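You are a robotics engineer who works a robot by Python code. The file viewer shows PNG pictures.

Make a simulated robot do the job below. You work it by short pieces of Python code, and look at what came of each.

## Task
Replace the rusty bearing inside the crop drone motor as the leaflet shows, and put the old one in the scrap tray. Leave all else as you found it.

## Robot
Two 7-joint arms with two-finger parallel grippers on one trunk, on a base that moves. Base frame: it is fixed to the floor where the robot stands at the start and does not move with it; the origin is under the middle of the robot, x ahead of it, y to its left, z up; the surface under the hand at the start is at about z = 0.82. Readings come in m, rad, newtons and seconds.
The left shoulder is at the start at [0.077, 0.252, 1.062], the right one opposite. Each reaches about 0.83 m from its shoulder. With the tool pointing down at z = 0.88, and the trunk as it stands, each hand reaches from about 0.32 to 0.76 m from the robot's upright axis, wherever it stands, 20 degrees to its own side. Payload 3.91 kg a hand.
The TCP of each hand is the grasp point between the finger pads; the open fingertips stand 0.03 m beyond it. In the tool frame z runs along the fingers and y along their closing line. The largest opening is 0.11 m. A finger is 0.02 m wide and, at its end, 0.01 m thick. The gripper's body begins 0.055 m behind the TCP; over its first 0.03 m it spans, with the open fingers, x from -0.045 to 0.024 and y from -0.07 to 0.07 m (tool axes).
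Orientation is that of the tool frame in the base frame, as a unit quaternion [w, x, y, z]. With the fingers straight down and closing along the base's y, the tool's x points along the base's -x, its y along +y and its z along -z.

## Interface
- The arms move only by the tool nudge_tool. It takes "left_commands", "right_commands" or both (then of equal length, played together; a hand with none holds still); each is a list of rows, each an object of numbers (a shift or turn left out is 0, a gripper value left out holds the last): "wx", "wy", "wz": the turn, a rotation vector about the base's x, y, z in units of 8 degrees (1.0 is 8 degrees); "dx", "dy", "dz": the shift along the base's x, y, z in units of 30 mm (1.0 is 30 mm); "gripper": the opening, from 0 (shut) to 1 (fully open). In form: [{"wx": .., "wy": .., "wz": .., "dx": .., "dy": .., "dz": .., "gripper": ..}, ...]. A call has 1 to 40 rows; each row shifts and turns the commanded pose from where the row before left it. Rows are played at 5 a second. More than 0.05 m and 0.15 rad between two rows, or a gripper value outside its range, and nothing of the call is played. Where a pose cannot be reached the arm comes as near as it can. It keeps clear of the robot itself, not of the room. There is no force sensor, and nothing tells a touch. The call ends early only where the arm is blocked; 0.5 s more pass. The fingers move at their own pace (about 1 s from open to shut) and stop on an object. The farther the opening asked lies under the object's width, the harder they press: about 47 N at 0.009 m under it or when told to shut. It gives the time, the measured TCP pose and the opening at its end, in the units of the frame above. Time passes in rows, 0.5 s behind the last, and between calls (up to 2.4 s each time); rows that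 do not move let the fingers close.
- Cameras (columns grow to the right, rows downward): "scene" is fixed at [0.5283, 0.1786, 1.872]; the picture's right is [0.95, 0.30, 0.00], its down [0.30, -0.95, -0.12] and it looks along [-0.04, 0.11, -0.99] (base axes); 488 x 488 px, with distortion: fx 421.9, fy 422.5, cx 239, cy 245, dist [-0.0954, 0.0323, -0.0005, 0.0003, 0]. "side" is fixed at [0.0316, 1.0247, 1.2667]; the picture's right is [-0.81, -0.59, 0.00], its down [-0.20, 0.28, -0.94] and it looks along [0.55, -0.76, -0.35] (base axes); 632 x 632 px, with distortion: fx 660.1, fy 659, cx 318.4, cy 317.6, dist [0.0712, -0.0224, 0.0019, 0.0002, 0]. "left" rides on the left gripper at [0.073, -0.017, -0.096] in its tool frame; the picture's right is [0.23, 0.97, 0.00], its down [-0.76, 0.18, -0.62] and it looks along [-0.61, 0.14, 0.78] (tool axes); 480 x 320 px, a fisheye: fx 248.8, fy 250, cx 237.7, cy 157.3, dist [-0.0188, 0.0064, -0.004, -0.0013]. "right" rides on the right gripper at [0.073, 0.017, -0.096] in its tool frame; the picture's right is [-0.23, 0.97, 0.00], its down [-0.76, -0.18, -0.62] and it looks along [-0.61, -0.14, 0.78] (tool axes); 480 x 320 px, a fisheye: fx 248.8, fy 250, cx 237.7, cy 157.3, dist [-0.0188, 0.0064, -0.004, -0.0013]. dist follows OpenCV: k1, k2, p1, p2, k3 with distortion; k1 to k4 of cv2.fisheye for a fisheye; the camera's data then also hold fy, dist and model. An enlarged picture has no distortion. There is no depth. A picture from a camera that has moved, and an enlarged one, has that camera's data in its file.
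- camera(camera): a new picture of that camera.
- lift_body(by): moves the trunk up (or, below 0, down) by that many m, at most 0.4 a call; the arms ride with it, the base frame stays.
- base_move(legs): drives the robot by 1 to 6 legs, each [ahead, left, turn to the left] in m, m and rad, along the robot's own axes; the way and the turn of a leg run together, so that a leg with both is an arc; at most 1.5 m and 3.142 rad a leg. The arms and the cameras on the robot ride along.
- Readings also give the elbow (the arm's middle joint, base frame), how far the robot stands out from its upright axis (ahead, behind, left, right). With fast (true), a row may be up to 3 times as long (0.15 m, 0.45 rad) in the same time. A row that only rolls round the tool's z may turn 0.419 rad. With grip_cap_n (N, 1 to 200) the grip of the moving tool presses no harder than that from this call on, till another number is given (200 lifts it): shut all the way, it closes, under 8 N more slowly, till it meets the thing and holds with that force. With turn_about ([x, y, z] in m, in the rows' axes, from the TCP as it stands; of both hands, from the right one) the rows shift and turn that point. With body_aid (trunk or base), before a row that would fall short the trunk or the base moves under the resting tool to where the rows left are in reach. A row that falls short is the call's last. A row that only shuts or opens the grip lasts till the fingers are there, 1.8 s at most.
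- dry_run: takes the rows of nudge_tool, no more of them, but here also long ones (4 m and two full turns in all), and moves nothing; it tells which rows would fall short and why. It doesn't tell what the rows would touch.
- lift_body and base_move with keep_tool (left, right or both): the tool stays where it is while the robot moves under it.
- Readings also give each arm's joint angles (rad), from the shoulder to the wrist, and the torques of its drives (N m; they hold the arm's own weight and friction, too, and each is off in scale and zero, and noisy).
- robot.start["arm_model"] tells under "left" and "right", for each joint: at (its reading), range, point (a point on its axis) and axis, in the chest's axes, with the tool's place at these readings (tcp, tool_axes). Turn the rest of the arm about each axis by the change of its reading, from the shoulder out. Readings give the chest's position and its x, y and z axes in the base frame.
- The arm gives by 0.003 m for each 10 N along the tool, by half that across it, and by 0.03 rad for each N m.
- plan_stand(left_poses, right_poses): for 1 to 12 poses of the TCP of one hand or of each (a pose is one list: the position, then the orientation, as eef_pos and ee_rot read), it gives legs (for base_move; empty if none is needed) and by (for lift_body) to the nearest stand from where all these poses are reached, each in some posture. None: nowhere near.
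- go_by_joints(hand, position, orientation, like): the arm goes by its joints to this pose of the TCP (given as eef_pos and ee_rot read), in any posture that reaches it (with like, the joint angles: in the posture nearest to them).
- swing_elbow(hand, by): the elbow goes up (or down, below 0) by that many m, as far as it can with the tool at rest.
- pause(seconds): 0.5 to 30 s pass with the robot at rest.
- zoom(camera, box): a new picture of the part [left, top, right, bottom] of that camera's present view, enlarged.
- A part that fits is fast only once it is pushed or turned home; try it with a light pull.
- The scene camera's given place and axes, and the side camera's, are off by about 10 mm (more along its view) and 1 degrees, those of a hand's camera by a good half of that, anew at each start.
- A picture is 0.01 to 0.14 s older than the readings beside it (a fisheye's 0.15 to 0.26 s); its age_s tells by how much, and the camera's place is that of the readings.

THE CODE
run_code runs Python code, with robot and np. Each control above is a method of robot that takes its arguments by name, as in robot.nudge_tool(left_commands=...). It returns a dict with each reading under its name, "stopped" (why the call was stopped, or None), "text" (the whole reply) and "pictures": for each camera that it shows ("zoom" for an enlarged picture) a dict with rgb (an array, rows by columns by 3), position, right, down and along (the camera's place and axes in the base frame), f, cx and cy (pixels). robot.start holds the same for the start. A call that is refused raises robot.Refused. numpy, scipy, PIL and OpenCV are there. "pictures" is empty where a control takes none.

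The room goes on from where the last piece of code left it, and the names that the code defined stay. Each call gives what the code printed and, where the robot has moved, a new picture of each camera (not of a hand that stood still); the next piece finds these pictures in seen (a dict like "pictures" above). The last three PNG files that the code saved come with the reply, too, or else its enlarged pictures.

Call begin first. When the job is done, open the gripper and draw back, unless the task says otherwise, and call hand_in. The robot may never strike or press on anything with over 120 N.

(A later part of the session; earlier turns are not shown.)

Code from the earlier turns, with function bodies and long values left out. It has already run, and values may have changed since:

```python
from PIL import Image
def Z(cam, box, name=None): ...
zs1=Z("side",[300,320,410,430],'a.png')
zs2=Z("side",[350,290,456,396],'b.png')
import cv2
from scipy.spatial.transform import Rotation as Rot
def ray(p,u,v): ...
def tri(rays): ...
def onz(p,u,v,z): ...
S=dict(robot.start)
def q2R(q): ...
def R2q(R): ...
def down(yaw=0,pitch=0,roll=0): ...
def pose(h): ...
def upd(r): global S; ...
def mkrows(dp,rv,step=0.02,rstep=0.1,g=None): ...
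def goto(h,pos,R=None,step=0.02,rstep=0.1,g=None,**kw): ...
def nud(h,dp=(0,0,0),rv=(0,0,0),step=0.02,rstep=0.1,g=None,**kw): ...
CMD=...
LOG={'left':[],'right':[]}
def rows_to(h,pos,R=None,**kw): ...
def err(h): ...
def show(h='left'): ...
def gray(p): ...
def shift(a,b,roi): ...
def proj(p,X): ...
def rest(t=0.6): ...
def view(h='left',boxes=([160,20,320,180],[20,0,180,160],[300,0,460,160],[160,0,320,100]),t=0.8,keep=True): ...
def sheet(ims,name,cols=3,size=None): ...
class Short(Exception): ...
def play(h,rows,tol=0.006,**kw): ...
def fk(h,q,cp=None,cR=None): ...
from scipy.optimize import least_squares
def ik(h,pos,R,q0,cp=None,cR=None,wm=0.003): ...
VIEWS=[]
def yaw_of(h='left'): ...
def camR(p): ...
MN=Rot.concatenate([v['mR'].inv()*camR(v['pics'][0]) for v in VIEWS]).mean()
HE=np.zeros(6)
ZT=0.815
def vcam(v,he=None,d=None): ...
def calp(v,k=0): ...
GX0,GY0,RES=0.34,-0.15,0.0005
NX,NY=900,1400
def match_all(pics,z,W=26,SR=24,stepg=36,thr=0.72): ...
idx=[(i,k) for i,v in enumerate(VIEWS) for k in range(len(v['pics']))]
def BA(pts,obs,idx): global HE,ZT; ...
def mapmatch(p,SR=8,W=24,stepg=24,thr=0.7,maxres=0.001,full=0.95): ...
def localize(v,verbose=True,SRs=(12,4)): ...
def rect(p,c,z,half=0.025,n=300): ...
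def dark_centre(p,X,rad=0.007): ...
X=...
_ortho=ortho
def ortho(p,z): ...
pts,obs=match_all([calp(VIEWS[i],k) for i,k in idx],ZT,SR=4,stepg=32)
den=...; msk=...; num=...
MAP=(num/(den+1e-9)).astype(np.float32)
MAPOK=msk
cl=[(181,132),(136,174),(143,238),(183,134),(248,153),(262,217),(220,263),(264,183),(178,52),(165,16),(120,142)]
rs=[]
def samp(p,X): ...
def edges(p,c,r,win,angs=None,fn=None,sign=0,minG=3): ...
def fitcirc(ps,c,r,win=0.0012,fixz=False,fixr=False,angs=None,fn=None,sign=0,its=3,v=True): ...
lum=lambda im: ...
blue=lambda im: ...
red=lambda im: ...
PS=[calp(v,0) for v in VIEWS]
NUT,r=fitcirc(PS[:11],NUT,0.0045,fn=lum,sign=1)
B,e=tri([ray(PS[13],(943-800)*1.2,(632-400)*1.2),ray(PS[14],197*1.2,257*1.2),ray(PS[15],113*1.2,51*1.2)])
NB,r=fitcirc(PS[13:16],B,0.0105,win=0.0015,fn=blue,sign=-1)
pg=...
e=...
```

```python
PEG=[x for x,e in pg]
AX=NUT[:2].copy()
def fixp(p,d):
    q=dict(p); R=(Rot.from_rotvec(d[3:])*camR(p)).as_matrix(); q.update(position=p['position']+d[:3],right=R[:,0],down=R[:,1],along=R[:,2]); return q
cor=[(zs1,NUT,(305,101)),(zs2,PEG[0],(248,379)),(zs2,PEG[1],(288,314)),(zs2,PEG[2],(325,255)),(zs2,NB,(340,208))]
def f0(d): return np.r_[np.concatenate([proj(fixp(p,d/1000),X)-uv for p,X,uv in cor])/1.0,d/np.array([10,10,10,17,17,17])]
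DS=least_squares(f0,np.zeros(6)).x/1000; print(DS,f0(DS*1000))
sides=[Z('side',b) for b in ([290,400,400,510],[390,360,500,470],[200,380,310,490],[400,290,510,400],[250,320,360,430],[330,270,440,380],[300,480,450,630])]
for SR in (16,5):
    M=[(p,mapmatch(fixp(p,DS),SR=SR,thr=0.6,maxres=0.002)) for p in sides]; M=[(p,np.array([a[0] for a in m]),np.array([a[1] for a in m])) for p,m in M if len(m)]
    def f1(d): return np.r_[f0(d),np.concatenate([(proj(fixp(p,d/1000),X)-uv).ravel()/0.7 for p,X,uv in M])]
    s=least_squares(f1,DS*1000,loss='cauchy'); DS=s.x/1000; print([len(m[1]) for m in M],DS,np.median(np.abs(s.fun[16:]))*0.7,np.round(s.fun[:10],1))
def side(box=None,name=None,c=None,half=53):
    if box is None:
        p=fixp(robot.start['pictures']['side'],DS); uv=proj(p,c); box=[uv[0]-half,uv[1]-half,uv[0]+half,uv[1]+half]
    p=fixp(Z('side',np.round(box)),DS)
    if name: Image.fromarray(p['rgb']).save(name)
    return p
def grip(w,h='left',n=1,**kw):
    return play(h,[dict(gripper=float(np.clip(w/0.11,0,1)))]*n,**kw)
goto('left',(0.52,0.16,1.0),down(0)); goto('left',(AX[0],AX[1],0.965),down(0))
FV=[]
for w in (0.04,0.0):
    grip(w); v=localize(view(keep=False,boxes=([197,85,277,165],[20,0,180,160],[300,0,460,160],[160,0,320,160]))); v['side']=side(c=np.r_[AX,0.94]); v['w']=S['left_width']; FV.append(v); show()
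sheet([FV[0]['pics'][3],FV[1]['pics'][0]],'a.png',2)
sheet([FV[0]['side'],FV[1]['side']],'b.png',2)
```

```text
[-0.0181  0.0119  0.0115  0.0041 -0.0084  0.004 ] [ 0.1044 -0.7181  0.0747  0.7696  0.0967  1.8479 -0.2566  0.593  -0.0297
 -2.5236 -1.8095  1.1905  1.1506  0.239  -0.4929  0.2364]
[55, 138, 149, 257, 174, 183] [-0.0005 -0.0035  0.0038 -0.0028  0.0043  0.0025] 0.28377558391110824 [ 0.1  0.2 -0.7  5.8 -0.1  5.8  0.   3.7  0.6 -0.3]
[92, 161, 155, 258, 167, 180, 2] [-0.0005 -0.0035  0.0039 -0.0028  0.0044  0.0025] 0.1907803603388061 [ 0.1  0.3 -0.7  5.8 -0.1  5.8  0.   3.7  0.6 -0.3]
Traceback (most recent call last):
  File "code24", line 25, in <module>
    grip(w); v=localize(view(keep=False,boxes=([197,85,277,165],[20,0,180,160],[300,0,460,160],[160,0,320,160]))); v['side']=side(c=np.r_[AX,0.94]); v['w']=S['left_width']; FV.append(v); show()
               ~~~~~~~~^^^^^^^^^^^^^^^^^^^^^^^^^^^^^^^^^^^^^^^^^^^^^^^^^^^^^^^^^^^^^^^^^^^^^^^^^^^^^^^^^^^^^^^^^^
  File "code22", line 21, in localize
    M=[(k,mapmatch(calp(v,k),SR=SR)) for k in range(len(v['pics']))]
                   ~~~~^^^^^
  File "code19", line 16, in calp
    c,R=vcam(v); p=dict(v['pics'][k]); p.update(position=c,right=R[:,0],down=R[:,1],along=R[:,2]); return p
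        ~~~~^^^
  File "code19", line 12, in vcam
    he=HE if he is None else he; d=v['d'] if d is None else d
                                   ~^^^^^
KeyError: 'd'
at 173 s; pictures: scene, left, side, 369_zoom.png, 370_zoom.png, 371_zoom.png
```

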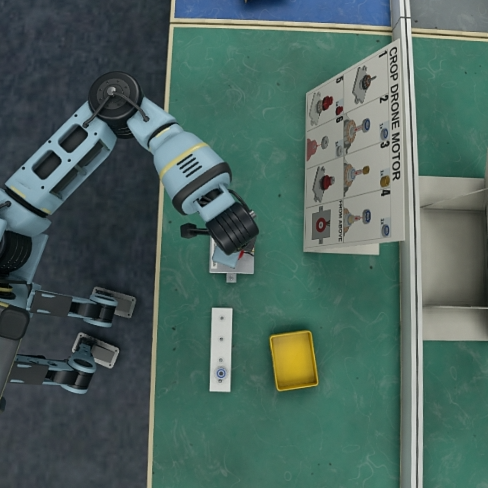

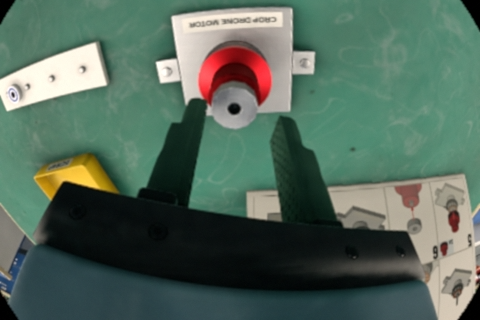

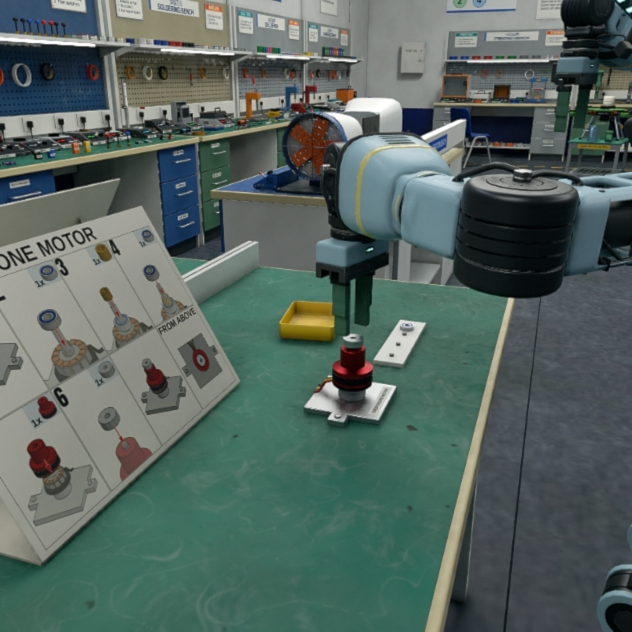

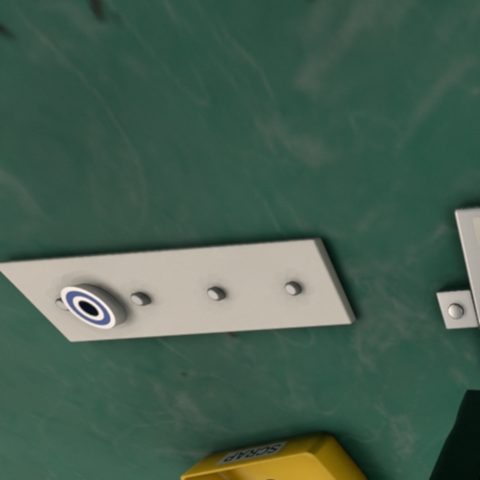

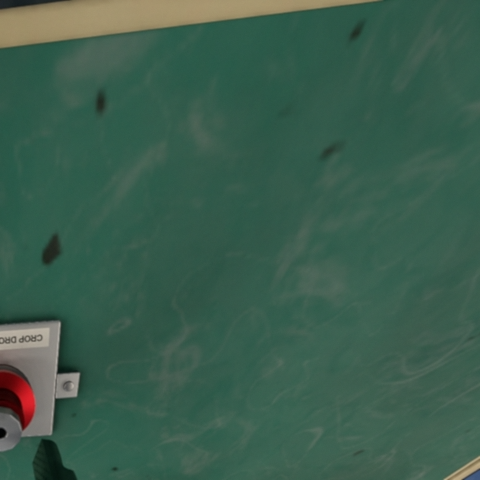

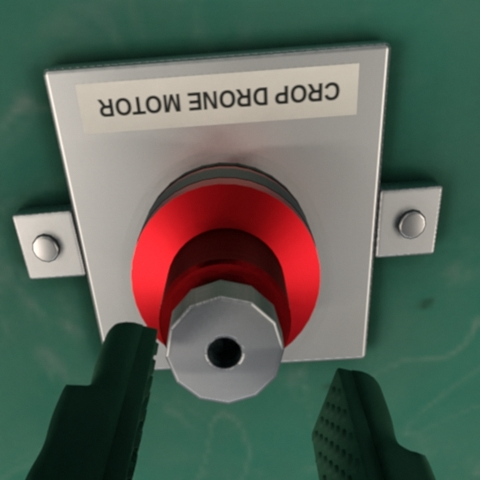

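```python
BX=([197,85,277,165],[20,0,180,160],[300,0,460,160],[160,0,320,160])
def look(boxes=BX,t=0.7,loc=True,sidec=None,verbose=True):
    v=view(boxes=boxes,t=t,keep=False)
    v['Rt']=Rot.concatenate([camR(v['pics'][0])*MN.inv(),v['mR']]).mean(); v['pt']=0.6*v['p']+0.4*v['mp']; v['d']=np.zeros(6); v['w']=S['left_width']
    if loc: localize(v,verbose)
    if sidec is not None: v['side']=side(c=sidec)
    return v
def mark(p,Xs,col=(255,255,0),r=2):
    im=p['rgb'].copy()
    for uv in proj(p,np.array(Xs).reshape(-1,3)): cv2.circle(im,(int(round(uv[0]*16)),int(round(uv[1]*16))),r*16,col,-1,cv2.LINE_AA,4)
    q=dict(p); q['rgb']=im; return q
def tips(v):
    w=v['w']/2
    return [v['tcp']+v['Rtrue'].apply([x,s*(w+y),0.03]) for s in(1,-1) for x in(-.01,.01) for y in (0,0.01)]
FV=[]
for w in (0.04,0.0):
    grip(w); v=look(sidec=np.r_[AX,0.94]); FV.append(v); show()
sheet([mark(calp(FV[0],3),tips(FV[0])),mark(calp(FV[1],0),tips(FV[1]))],'a.png',2)
sheet([mark(v['side'],tips(v)) for v in FV],'b.png',2)
```

```text
loc n 201 med 0.1 tcp [0.4974 0.296  0.9645] true-cmd [ 0.15  3.64 -0.51] [ 3.8  1.8 -3.1]
left t 174.2 cmd [0.4973 0.2924 0.965 ] ypr [-0.  0.  0.] err [ 0.7  2.9 -0.5] [ 4.  2. -4.] w 0.0399 
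   q [ 2.019  1.276 -1.494  1.895  1.583 -1.634  0.621] tau [15.83 -0.1   8.48 -0.16 -0.03  0.04 -0.14]
loc n 231 med 0.08 tcp [0.4974 0.2961 0.9645] true-cmd [ 0.17  3.67 -0.54] [ 3.7  2.1 -3.1]
left t 175.7 cmd [0.4973 0.2924 0.965 ] ypr [-0.  0.  0.] err [ 0.7  2.9 -0.5] [ 4.  2. -4.] w 0.0001 
   q [ 2.019  1.276 -1.494  1.895  1.583 -1.634  0.621] tau [15.74 -0.21  8.4  -0.11 -0.05  0.08 -0.11]
at 176 s; pictures: scene, left, side, a.png, b.png
```

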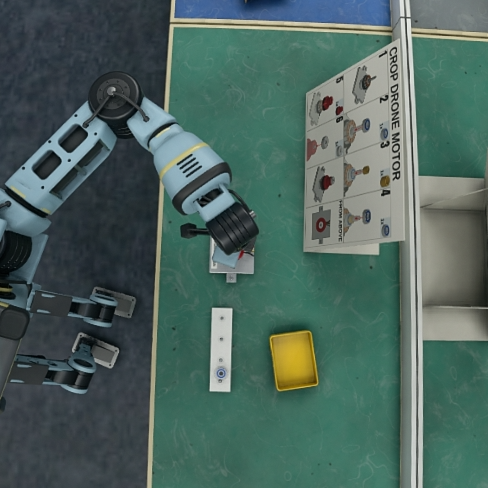

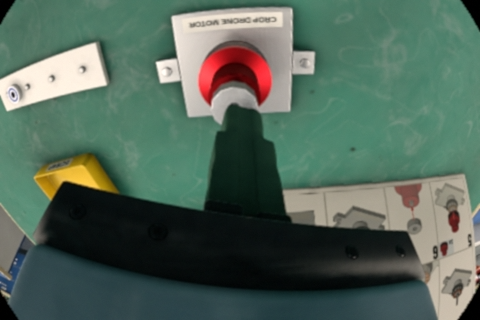

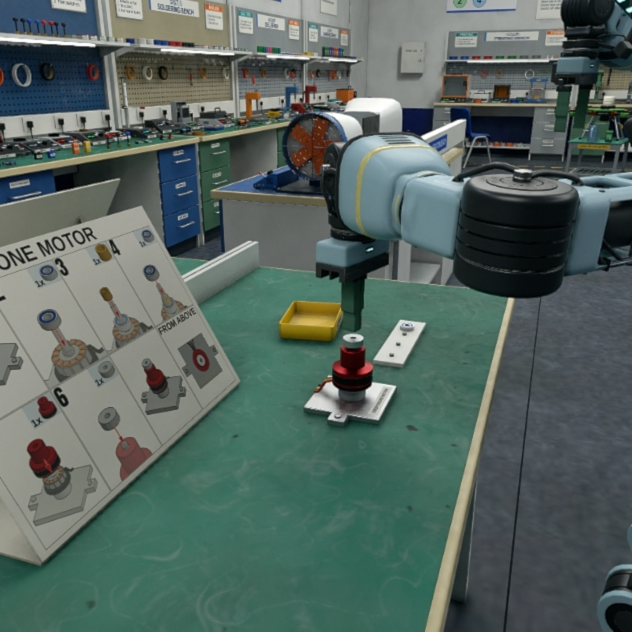

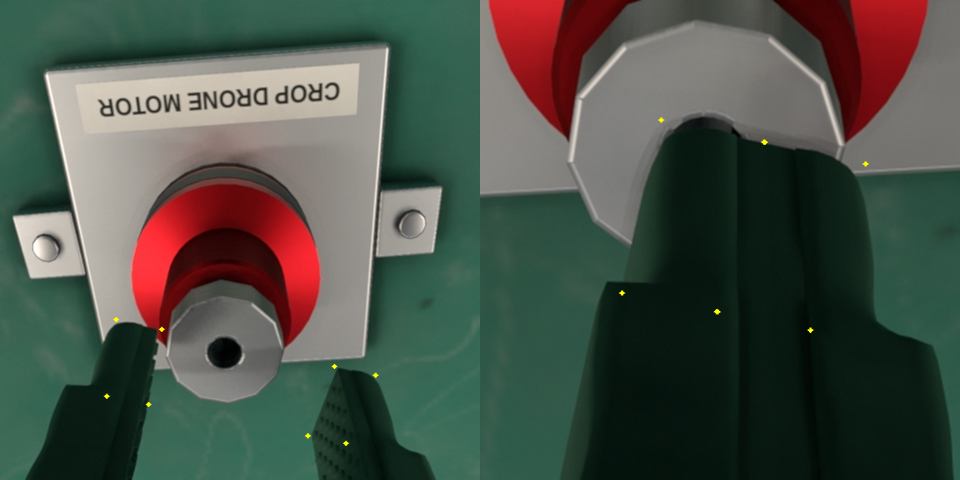

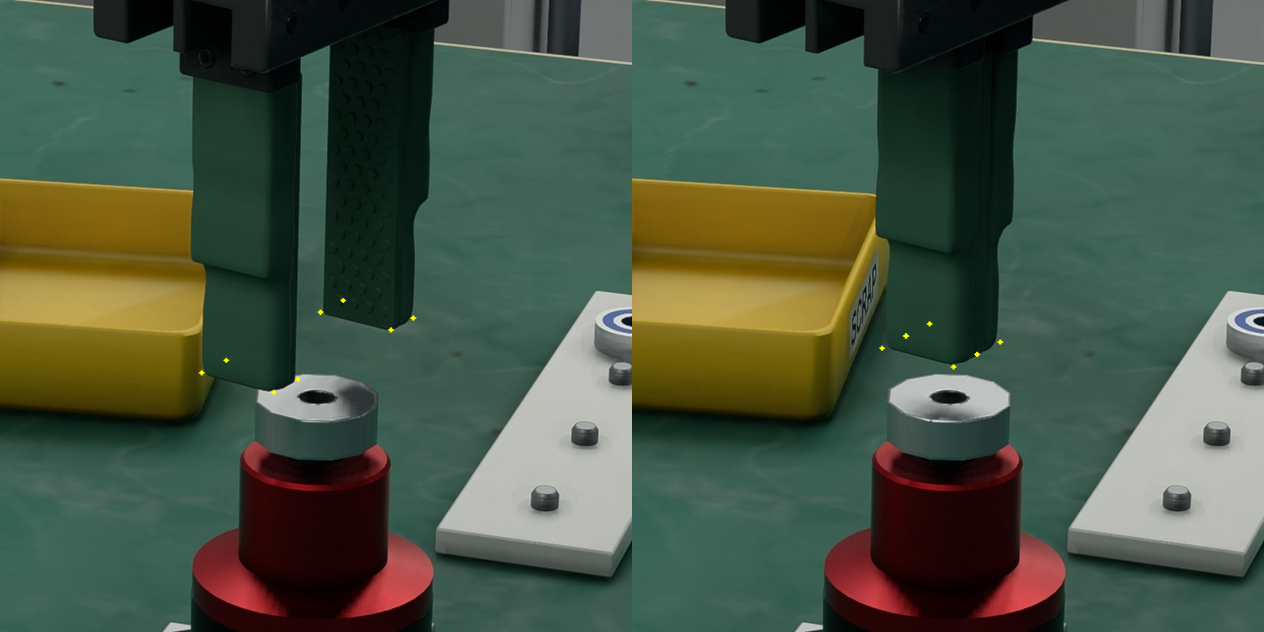

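```python
for l in LOG['left'][-8:]: print(l[0],np.round((l[2]-l[0])*1000,1),l[5])
print(S['text'])
def ring(c,z,r,n=48): a=np.linspace(0,2*np.pi,n,endpoint=False); return np.c_[c[0]+r*np.cos(a),c[1]+r*np.sin(a),np.full(n,z)]
SIDE0=side(c=np.r_[AX,0.875])
def ruler(p,c,zs):
    im=Image.fromarray(p['rgb']).resize((p['rgb'].shape[1]*2,p['rgb'].shape[0]*2),Image.BICUBIC); im=np.array(im)
    for z in zs:
        u,v=proj(p,np.r_[c[:2],z])*2+0.5; cv2.line(im,(int(u)-6,int(round(v))),(int(u)+6,int(round(v))),(255,255,0),1)
        if round(z*1000)%10==0: cv2.putText(im,'%d'%round(z*1000),(int(u)+8,int(v)+4),0,0.4,(255,255,0),1)
    return im
Image.fromarray(ruler(SIDE0,AX,np.arange(0.82,0.93,0.005))).save('a.png')
BT,r=fitcirc(PS[:11],np.r_[AX,0.870],0.0287,win=0.002,fn=red,sign=-1,angs=lambda p:np.degrees(np.arctan2(*(p['position']-NUT)[1::-1]))+np.arange(-100,100,4))
```

```text
[0.55 0.02 0.91] [0.  0.8 1.5] [ 1.995  0.564 -1.613  1.728  1.522 -1.51   0.119]
[0.55 0.05 0.93] [0.8 0.6 0.5] [ 2.009  0.639 -1.576  1.756  1.541 -1.555  2.169]
[0.62 0.06 0.98] [-0.1  1.6  0.1] [ 2.084  0.536 -1.527  1.429  1.6   -1.646  1.072]
[0.52 0.16 1.  ] [1.1 2.2 0.2] [ 2.119  0.958 -1.511  1.909  1.655 -1.677  0.958]
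[0.4973 0.2924 0.965 ] [ 0.6  3.2 -0.5] [ 2.019  1.278 -1.494  1.894  1.583 -1.632  0.62 ]
[0.4973 0.2924 0.965 ] [ 0.7  2.9 -0.5] [ 2.019  1.276 -1.494  1.895  1.583 -1.634  0.621]
[0.4973 0.2924 0.965 ] [ 0.7  2.9 -0.5] [ 2.019  1.276 -1.494  1.895  1.583 -1.634  0.621]
[0.4973 0.2924 0.965 ] [ 0.7  2.9 -0.5] [ 2.019  1.276 -1.494  1.895  1.583 -1.634  0.621]
time: 175.7
left_eef_pos: [0.498, 0.2953, 0.9645]
left_ee_rot: [-0.001, 0.002, 1.0, 0.002]
left_width: 0.0001
left_joint angles: [2.019, 1.276, -1.494, 1.895, 1.583, -1.634, 0.621]
left_joint torques: [15.74, -0.21, 8.4, -0.11, -0.05, 0.08, -0.11]
left_elbow: [0.2293, 0.4514, 1.1347]
right_eef_pos: [0.439, -0.3915, 1.1906]
right_ee_rot: [0.0, 0.003, 1.0, 0.0]
right_width: 0.11
right_joint angles: [2.505, 0.965, -1.363, 1.918, 2.059, -2.011, 1.093]
right_joint torques: [8.59, -2.39, 7.6, -1.77, -0.31, -0.13, -0.03]
right_elbow: [0.2857, -0.623, 1.2381]
trunk travel left (down, up): [-0.398, 0.116]
robot x, y, heading: [0.0405, -0.1106, -0.003]
stands out: [0.508, 0.291, 0.63, 0.581]
chest position: [0.0862, -0.1106, 1.1452]
chest axes: [[0.8925, -0.0051, -0.451], [0.0057, 1.0, 0.0], [0.451, -0.0026, 0.8925]]
circ [497.4  292.39 875.06  28.7 ] n 550 med 0.127
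at 176 s; pictures: a.png
```

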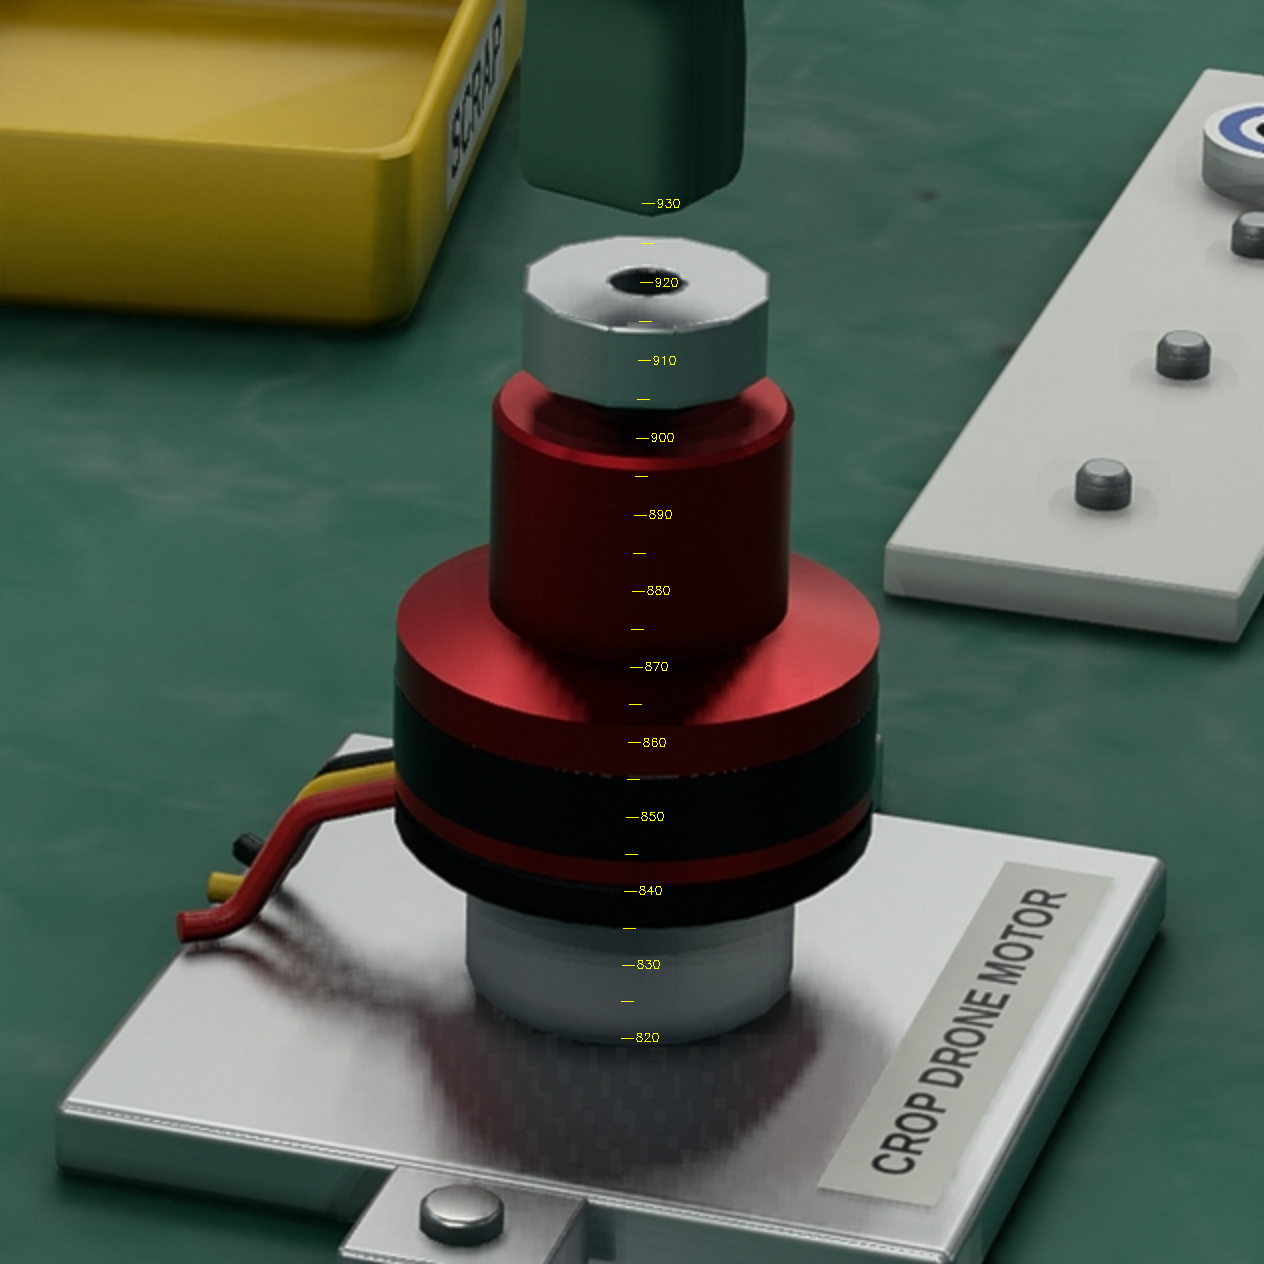

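```python
def nutfit(ps,c,fixz=True,angs=None,v=True):
    c=np.array(c,float)
    for it in range(3):
        O=[];D=[]
        for p in ps:
            E=edges(p,c,0.0146,0.0012,np.arange(0,360,2) if angs is None else angs); O+=[p['position']]*len(E); D+=list(E-p['position'])
        O=np.array(O)*1000; D=np.array(D); z0=c[2]*1000
        def f(y):
            Q=O+D*((y[2]-O[:,2])/D[:,2])[:,None]; a=np.arctan2(Q[:,1]-y[1],Q[:,0]-y[0])-y[4]
            a=(a+np.pi/12)%(np.pi/6)-np.pi/12
            return np.r_[np.hypot(Q[:,0]-y[0],Q[:,1]-y[1])*np.cos(a)-y[3],(y[2]-z0)*(100 if fixz else 0.001)]
        s=min([least_squares(f,np.r_[c*1000,14.4,a0],loss='cauchy',f_scale=0.1) for a0 in np.radians([0,10,20])],key=lambda s:s.cost); c=s.x[:3]/1000
    ang=(np.degrees(s.x[4])+15)%30-15
    if v: print('nut',np.round(s.x[:4],2),'flat angle',round(ang,2),'med',np.round(np.median(np.abs(s.fun)),3))
    return c,ang
c,NA0=nutfit(PS[:11],NUT,fixz=False)
AX=np.array([0.49733,0.2924])
YAW=[0.0]
def turn(yaw,dz=0,rstep=0.25,**kw):
    d=np.radians(yaw-YAW[0]); YAW[0]=yaw
    return nud('left',(0,0,dz),(0,0,d),rstep=rstep,**kw)
def servo(pos,tol=0.00035,n=4,boxes=BX,gain=0.85,verbose=False,step=0.01):
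    pos=np.array(pos,float); goto('left',pos,step=step)
    for i in range(n):
        v=look(boxes,verbose=verbose); e=v['tcp']-pos
        if np.abs(e).max()<tol or i==n-1: break
        CMD['left'][0]=CMD['left'][0]+gain*e; goto('left',pos)
    print('servo',i,'err',np.round(e*1000,2),'rot',np.round((v['Rtrue']*v['R'].inv()).as_rotvec()*1000,1))
    return v
grip(0.05)
CMD['left'][0]+=np.array([0,0.0033,-0.0004])
turn(-180+NA0)
v=servo(np.r_[AX,0.960])
v=servo(np.r_[AX,0.938]); show()
sheet([calp(v,0),side(c=np.r_[AX,0.91])],'a.png',2)
```

```text
nut [497.26 292.39 919.75  14.41] flat angle 1.67 med 0.096
servo 3 err [0.6  0.64 0.77] rot [ 0.7  0.8 -5. ]
servo 3 err [-0.44  1.03 -0.02] rot [ 0.8  0.7 -4.9]
left t 189.6 cmd [0.4973 0.2924 0.938 ] ypr [-178.33    0.      0.  ] err [-0.9  0.7 -0.6] [ 0.   0.  -3.1] w 0.0498 
   q [ 1.929  1.276 -1.475  1.901  1.539 -1.576 -2.487] tau [15.66  0.45  8.54  0.23 -0.08  0.07 -0.1 ]
at 190 s; pictures: scene, left, side, a.png
```

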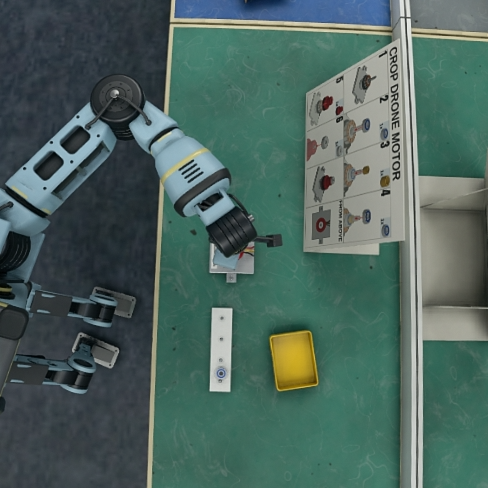

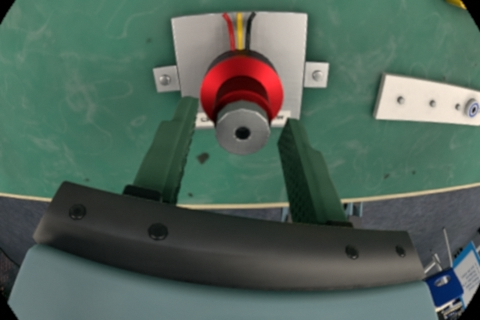

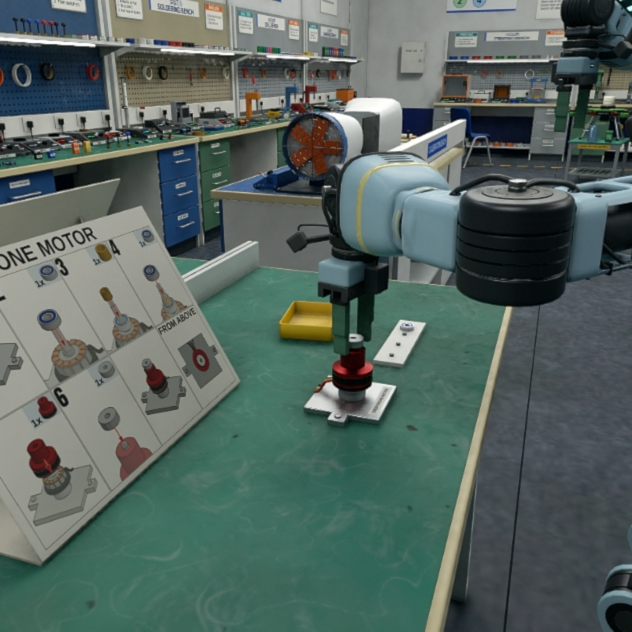

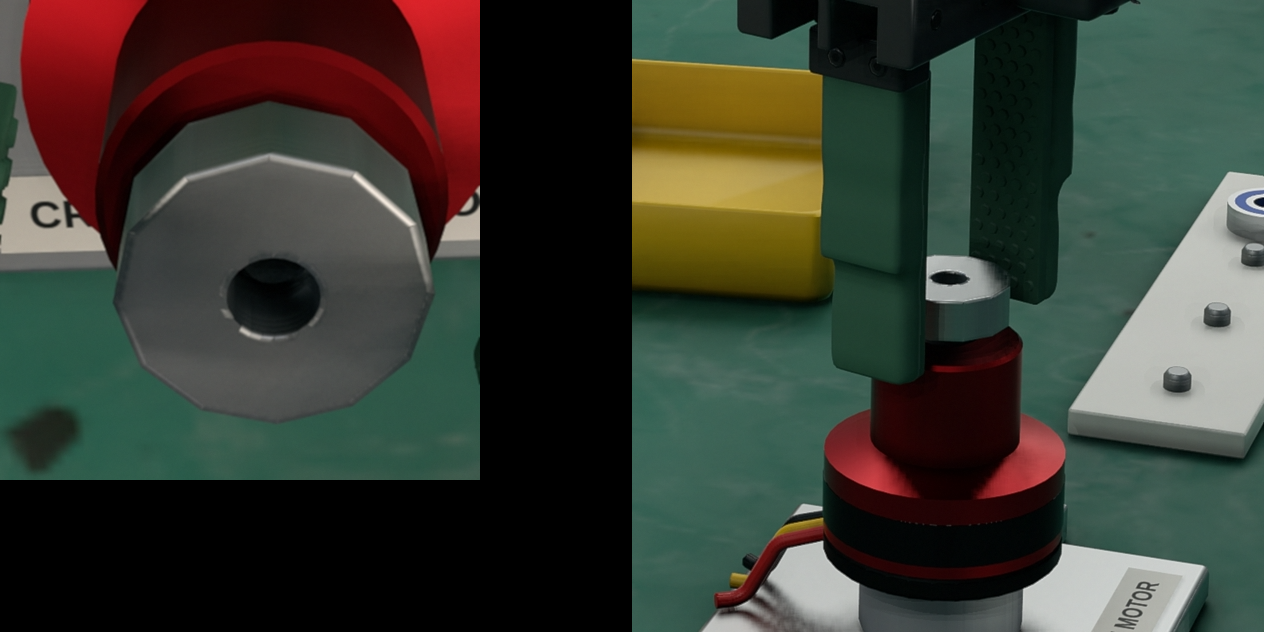

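```python
tgt=np.r_[AX,0.938]
v=look(verbose=False); last=v['tcp']
print(np.round((last-tgt)*1000,2))
for d in [(0,0,0),(0.4,-1,0),(0,0,0),(0,0,3),(0,0,-3),(0,0,3),(0,0,-3),(0,.5,0),(0,.5,0),(0,-.5,0),(0,-.5,0),(0,-.5,0),(0,.5,0)]:
    nud('left',np.array(d)/1000); v=look(verbose=False)
    print(d,'moved',np.round((v['tcp']-last)*1000,2),'at',np.round((v['tcp']-tgt)*1000,2),'true-cmd',np.round((v['tcp']-CMD['left'][0])*1000,2),S['left_joint angles'],S['chest position']); last=v['tcp']
Image.fromarray(v['pics'][0]['rgb']).save('a.png')
```

```text
[-0.39  0.98  0.01]
(0, 0, 0) moved [-0.02  0.01 -0.03] at [-0.41  1.   -0.02] true-cmd [-0.41  1.   -0.02] [1.93, 1.276, -1.475, 1.901, 1.539, -1.576, -2.487] [0.0848, -0.1111, 1.1472]
(0.4, -1, 0) moved [ 0.3  -1.03 -0.  ] at [-0.11 -0.03 -0.02] true-cmd [-0.51  0.97 -0.02] [1.929, 1.272, -1.475, 1.901, 1.539, -1.576, -2.485] [0.0848, -0.1111, 1.1472]
(0, 0, 0) moved [0.01 0.06 0.05] at [-0.1   0.02  0.03] true-cmd [-0.5   1.02  0.03] [1.929, 1.272, -1.475, 1.901, 1.539, -1.576, -2.485] [0.0848, -0.1111, 1.1472]
(0, 0, 3) moved [ 0.38 -0.9   2.53] at [ 0.28 -0.88  2.56] true-cmd [-0.12  0.12 -0.44] [1.934, 1.271, -1.471, 1.901, 1.543, -1.583, -2.484] [0.0848, -0.1111, 1.1472]
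(0, 0, -3) moved [-0.02 -0.02 -2.49] at [ 0.26 -0.91  0.06] true-cmd [-0.14  0.09  0.06] [1.929, 1.271, -1.473, 1.901, 1.539, -1.578, -2.484] [0.0848, -0.1111, 1.1472]
(0, 0, 3) moved [-0.71  0.33  2.63] at [-0.45 -0.58  2.69] true-cmd [-0.85  0.42 -0.31] [1.932, 1.272, -1.47, 1.902, 1.543, -1.583, -2.484] [0.0848, -0.1111, 1.1472]
(0, 0, -3) moved [-1.   -0.45 -3.64] at [-1.46 -1.03 -0.95] true-cmd [-1.86 -0.03 -0.95] [1.944, 1.274, -1.504, 1.906, 1.539, -1.564, -2.482] [0.0847, -0.1108, 1.1486]
(0, 0.5, 0) moved [-0.32  1.05 -0.01] at [-1.78  0.02 -0.96] true-cmd [-2.18  0.52 -0.96] [1.944, 1.276, -1.504, 1.906, 1.541, -1.564, -2.484] [0.0847, -0.1108, 1.1486]
(0, 0.5, 0) moved [ 0.07 -0.03  0.04] at [-1.7  -0.01 -0.92] true-cmd [-2.1  -0.01 -0.92] [1.944, 1.276, -1.504, 1.906, 1.541, -1.564, -2.484] [0.0847, -0.1108, 1.1486]
(0, -0.5, 0) moved [ 0.77 -0.4  -0.01] at [-0.94 -0.41 -0.93] true-cmd [-1.34  0.09 -0.93] [1.944, 1.274, -1.503, 1.902, 1.539, -1.564, -2.484] [0.0847, -0.1108, 1.1486]
(0, -0.5, 0) moved [-0.08  0.06  1.08] at [-1.02 -0.35  0.15] true-cmd [-1.42  0.65  0.15] [1.944, 1.274, -1.501, 1.904, 1.541, -1.566, -2.484] [0.0847, -0.1108, 1.1486]
(0, -0.5, 0) moved [ 0.3  -0.96 -0.1 ] at [-0.72 -1.31  0.05] true-cmd [-1.12  0.19  0.05] [1.944, 1.272, -1.501, 1.904, 1.541, -1.566, -2.48] [0.0847, -0.1108, 1.1486]
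(0, 0.5, 0) moved [-0.03  0.05  0.06] at [-0.75 -1.26  0.11] true-cmd [-1.15 -0.26  0.11] [1.944, 1.272, -1.501, 1.904, 1.541, -1.566, -2.48] [0.0847, -0.1108, 1.1486]
at 205 s; pictures: scene, side, a.png
```

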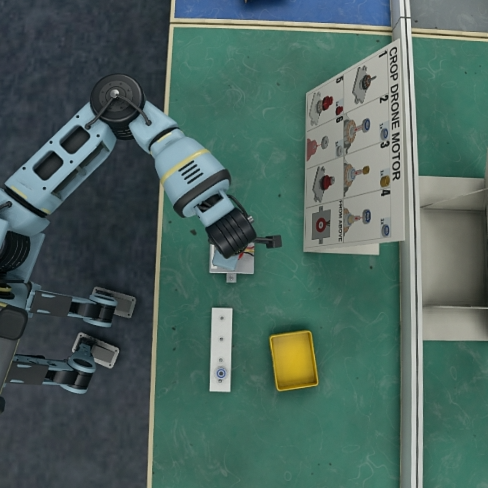

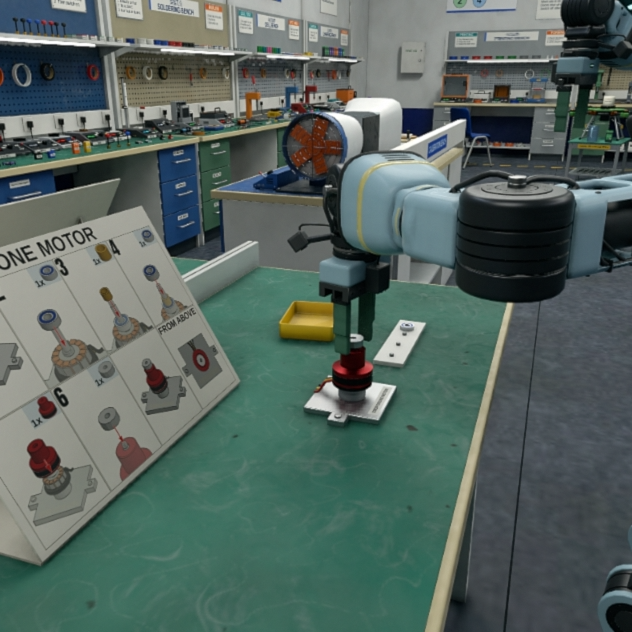

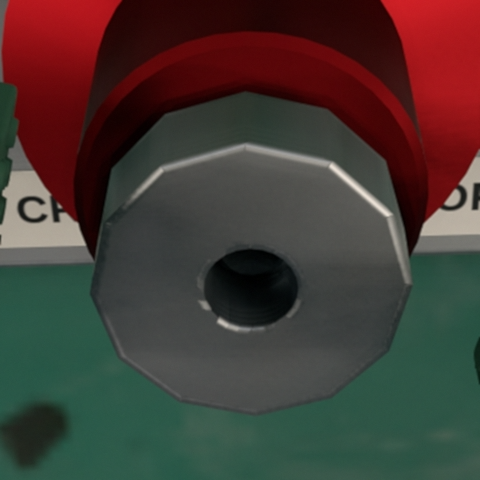

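```python
def servo(pos,tol=0.00045,n=6,boxes=BX,gain=0.65,verbose=False,step=0.01,ztol=0.0007):
    pos=np.array(pos,float); goto('left',pos,step=step)
    for i in range(n):
        v=look(boxes,verbose=verbose,t=0.6); e=v['tcp']-pos
        if (np.abs(e[:2]).max()<tol and abs(e[2])<ztol) or i==n-1: break
        CMD['left'][0]=CMD['left'][0]+(gain if np.abs(e).max()<0.0015 else 0.9)*e; goto('left',pos)
    print('servo',i,'err',np.round(e*1000,2),'rot',np.round((v['Rtrue']*v['R'].inv()).as_rotvec()*1000,1))
    return v
CMD['left'][0]+=np.array([-0.0012,0,0])
v=servo(np.r_[AX,0.938])
grip(0.0,grip_cap_n=45); v0=look(sidec=np.r_[AX,0.91]); show()
nud('left',(0,0,0.003)); v1=look(sidec=np.r_[AX,0.91]); show()
sheet([calp(v0,0),calp(v1,0)],'a.png',2); sheet([v0['side'],v1['side']],'b.png',2)
```

```text
servo 1 err [ 0.03 -0.    0.04] rot [ 1.2  1.1 -5.1]
loc n 222 med 0.1 tcp [0.4974 0.2922 0.938 ] true-cmd [ 0.03 -0.15  0.03] [ 1.8  1.3 -6.6]
left t 209.2 cmd [0.4973 0.2924 0.938 ] ypr [-178.33    0.      0.  ] err [-0.4  0.3  1.1] [ 2.   2.  -5.1] w 0.0254 
   q [ 1.944  1.272 -1.501  1.899  1.541 -1.567 -2.487] tau [15.99  0.42  8.47 -0.12 -0.1   0.06 -0.09]
loc n 221 med 0.11 tcp [0.4973 0.2923 0.938 ] true-cmd [-0.04 -0.11 -2.96] [ 1.1  2.  -9.4]
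left t 210.3 cmd [0.4973 0.2924 0.941 ] ypr [-178.33    0.      0.  ] err [-0.4  0.3 -1.8] [-0.   2.  -9.1] w 0.0254 
   q [ 1.944  1.272 -1.499  1.901  1.543 -1.567 -2.491] tau [18.32  1.56 10.06 -0.58 -0.55 -0.5  -0.08]
at 210 s; pictures: scene, left, side, a.png, b.png
```

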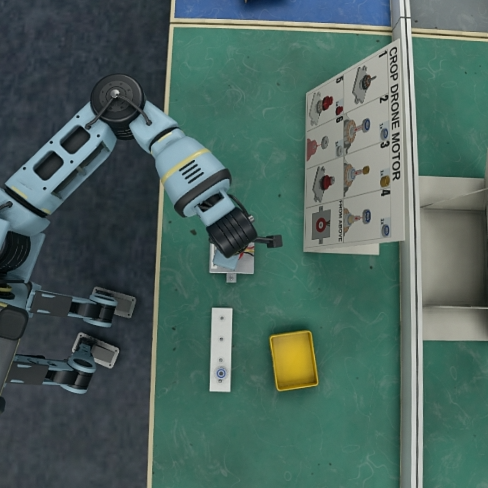

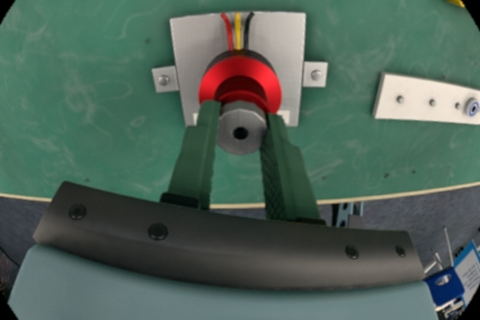

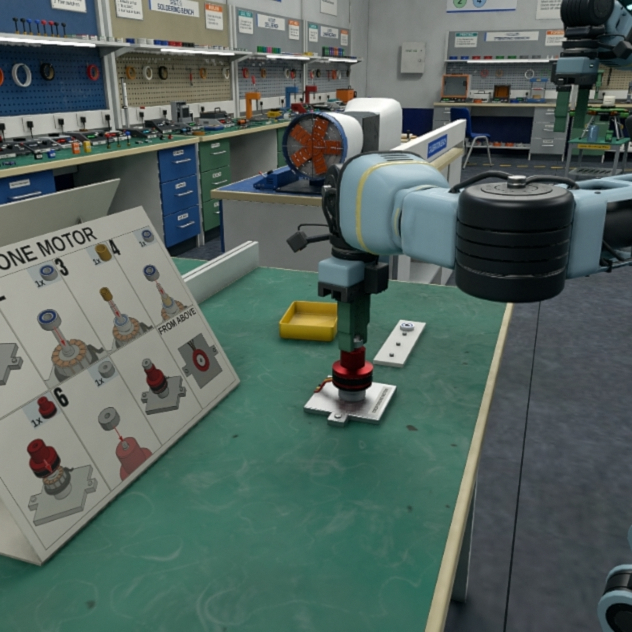

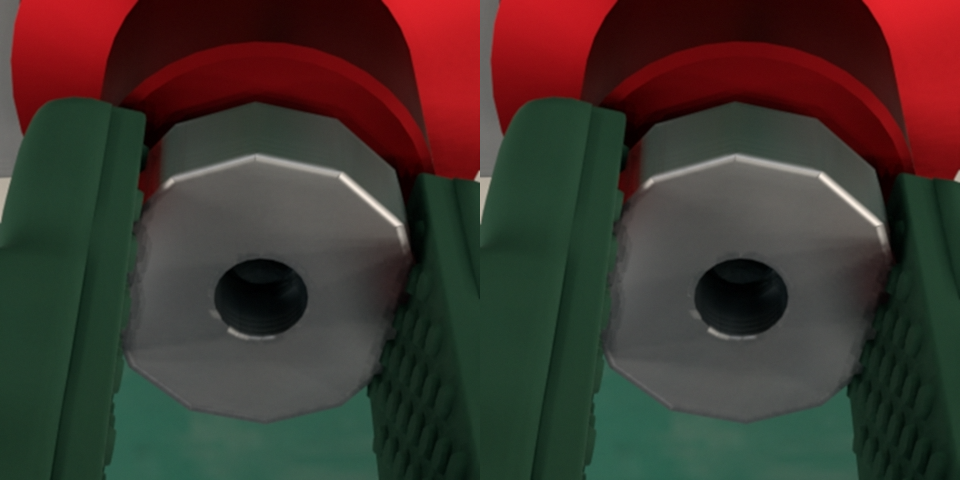

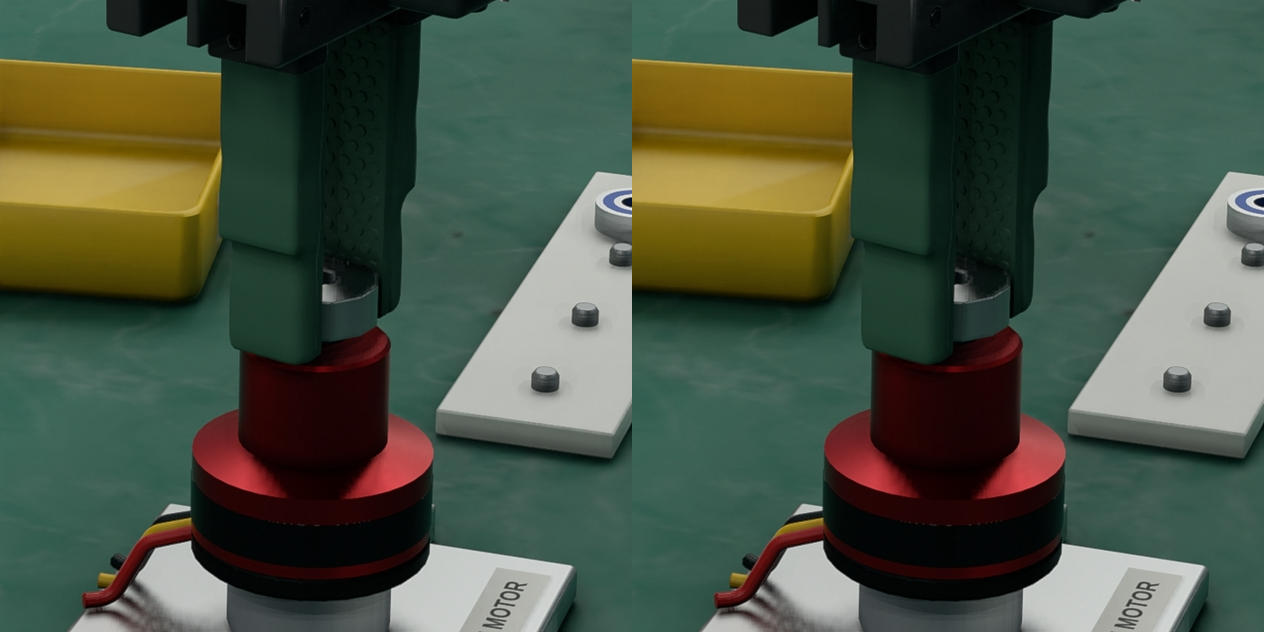

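```python
nud('left',(0,0,-0.0025))
Y0=YAW[0]
def inhand(v,X): return v['Rtrue'].inv().apply(np.array(X)-v['tcp'])
def st(v):
    print('   yaw',round(YAW[0],1),'turned',round(YAW[0]-Y0,1),'tcp',np.round(v['tcp']*1000,2),'true-cmd',np.round((v['tcp']-v['p'])*1000,2),'rot',np.round((v['Rtrue']*v['R'].inv()).as_rotvec()*1000,1),'w',v['w'],'tau',np.array(S['left_joint torques']))
vs=[]
for d in (3,3,6,18,30):
    turn(YAW[0]+d,rstep=0.06); v=look(verbose=False); st(v); vs.append(v)
sheet([calp(v,0) for v in vs],'a.png',3,400)
```

```text
yaw -175.3 turned 3.0 tcp [497.26 292.26 938.07] true-cmd [-0.07 -0.14 -0.43] rot [  2.6   0.7 -12.3] w 0.0253 tau [15.08  1.31  7.81  0.06  0.19 -0.65  0.12]
   yaw -172.3 turned 6.0 tcp [497.31 292.24 938.09] true-cmd [-0.02 -0.16 -0.41] rot [  3.    1.8 -14.4] w 0.0253 tau [15.76  0.98  8.51 -0.13 -0.03 -0.01  0.14]
   yaw -166.3 turned 12.0 tcp [497.31 292.25 938.15] true-cmd [-0.02 -0.15 -0.35] rot [ 2.1  2.  -8.9] w 0.0253 tau [17.07  1.52  9.13 -0.62 -0.53 -0.42  0.08]
   yaw -148.3 turned 30.0 tcp [497.28 292.19 938.14] true-cmd [-0.05 -0.21 -0.36] rot [ 2.2  1.7 -6.1] w 0.0247 tau [15.85  0.65  8.48 -0.12 -0.02  0.04 -0.15]
   yaw -118.3 turned 60.0 tcp [497.54 292.27 938.13] true-cmd [ 0.21 -0.13 -0.37] rot [ 0.2  4.6 -6.7] w 0.0247 tau [16.42  0.66  8.96 -0.38 -0.68  0.38 -0.1 ]
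at 220 s; pictures: scene, left, side, a.png
```

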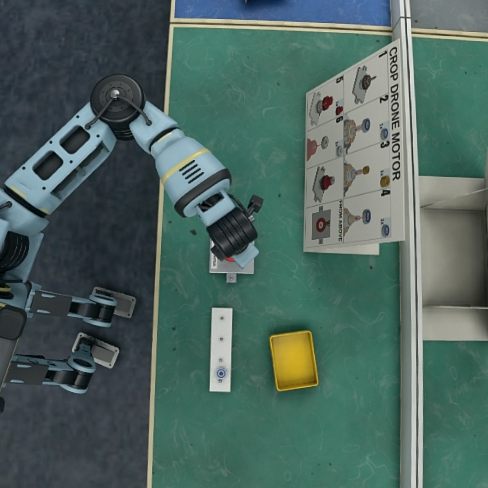

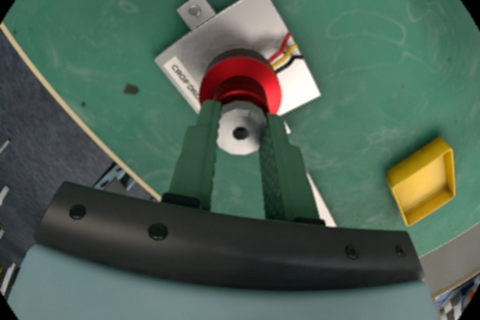

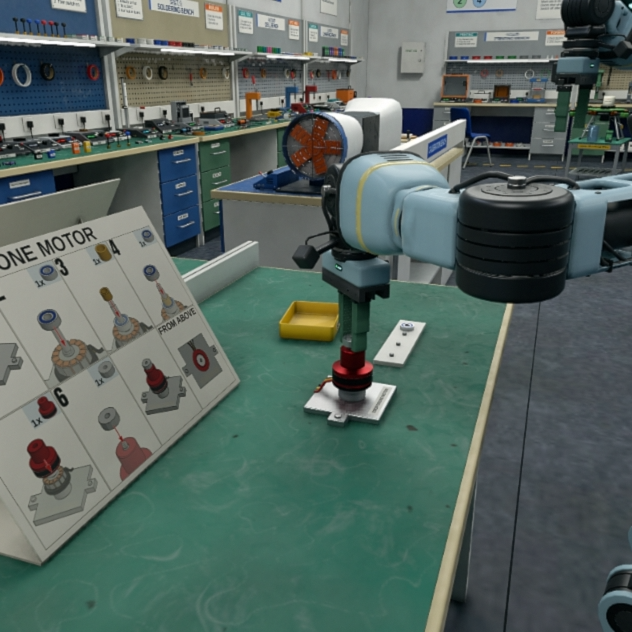

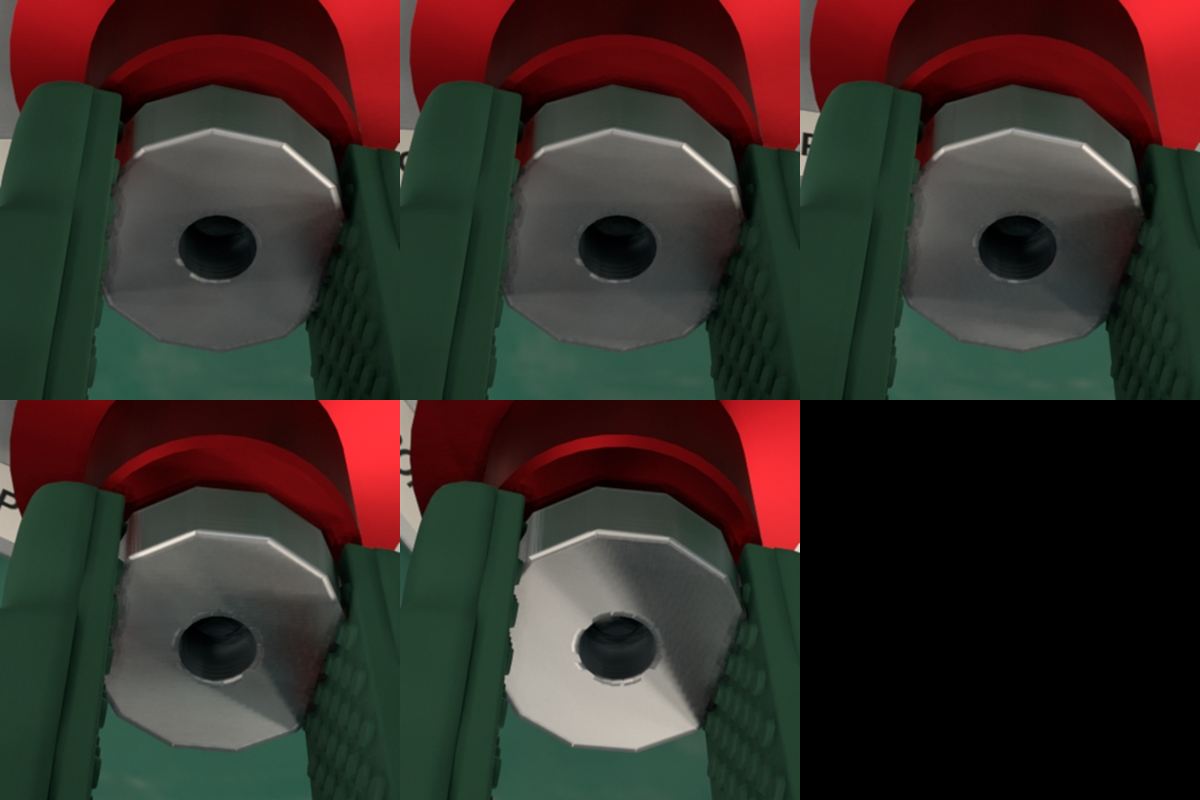

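```python
def nutang(v,z=None):
    y=np.degrees(np.arctan2(*v['Rtrue'].apply([1,0,0])[1::-1]))
    c=np.r_[AX,v['tcp'][2]-0.0182 if z is None else z]
    c,a=nutfit([calp(v,0)],c,angs=np.r_[y+np.arange(-50,50,1.5),y+180+np.arange(-50,50,1.5)],v=False)
    return np.round(c*1000,2),round(a,1),round((a-y+15)%30-15,1)
for v in [v0]+vs: print(nutang(v))
vs=[]
for d in (40,40,40,40,40,40):
    turn(YAW[0]+d,dz=0.0002,rstep=0.12); v=look(verbose=False); st(v); print(nutang(v)); vs.append(v)
sheet([calp(v,0) for v in vs],'a.png',3,400)
side(c=np.r_[AX,0.91],name='b.png');
```

```text
(array([497.21, 291.98, 919.83]), np.float64(2.0), np.float64(0.7))
(array([497.23, 292.27, 919.87]), np.float64(4.9), np.float64(0.9))
(array([497.27, 292.31, 919.89]), np.float64(7.5), np.float64(0.7))
(array([497.23, 292.36, 919.95]), np.float64(13.4), np.float64(0.3))
(array([497.34, 292.09, 919.94]), np.float64(8.7), np.float64(7.4))
(array([497.5 , 292.24, 919.93]), np.float64(8.5), np.float64(7.2))
   yaw -78.3 turned 100.0 tcp [497.55 292.44 938.24] true-cmd [ 0.22  0.04 -0.46] rot [-0.6  3.4 -2.6] w 0.0247 tau [14.97  0.64  7.77  0.21  0.07  0.17 -0.09]
(array([497.61, 292.45, 920.04]), np.float64(-11.2), np.float64(7.3))
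   yaw -38.3 turned 140.0 tcp [497.37 292.41 938.47] true-cmd [ 0.04  0.01 -0.43] rot [-0.2  1.1  0.3] w 0.0247 tau [14.8  -0.27  7.69  0.69  0.42  0.54 -0.09]
(array([497.38, 292.47, 920.27]), np.float64(-1.2), np.float64(7.2))
   yaw 1.7 turned 180.0 tcp [497.23 292.44 938.58] true-cmd [-0.1   0.04 -0.52] rot [-1.1 -1.5 -1. ] w 0.0247 tau [14.09  0.14  7.56  0.33  0.09  0.12 -0.11]
(array([497.19, 292.5 , 920.38]), np.float64(9.0), np.float64(7.4))
   yaw 41.7 turned 220.0 tcp [497.16 292.51 938.66] true-cmd [-0.17  0.11 -0.64] rot [-0.6 -3.3 -0.6] w 0.0247 tau [13.18  0.17  6.88  0.19  0.09  0.22 -0.13]
(array([497.12, 292.57, 920.46]), np.float64(-11.2), np.float64(7.2))
   yaw 81.7 turned 260.0 tcp [497.14 292.4  938.89] true-cmd [-0.19  0.   -0.61] rot [ 0.3 -3.  -0.9] w 0.0247 tau [14.24  0.7   7.73  0.09  0.14  0.21 -0.12]
(array([497.1 , 292.41, 920.69]), np.float64(-1.1), np.float64(7.3))
   yaw 121.7 turned 300.0 tcp [497.17 292.36 939.01] true-cmd [-0.16 -0.04 -0.69] rot [ 1.  -0.9  0.9] w 0.0247 tau [14.68  0.69  7.99 -0.25 -0.44  0.57 -0.07]
(array([497.16, 292.36, 920.81]), np.float64(9.0), np.float64(7.2))
at 233 s; pictures: scene, left, side, a.png, b.png
```

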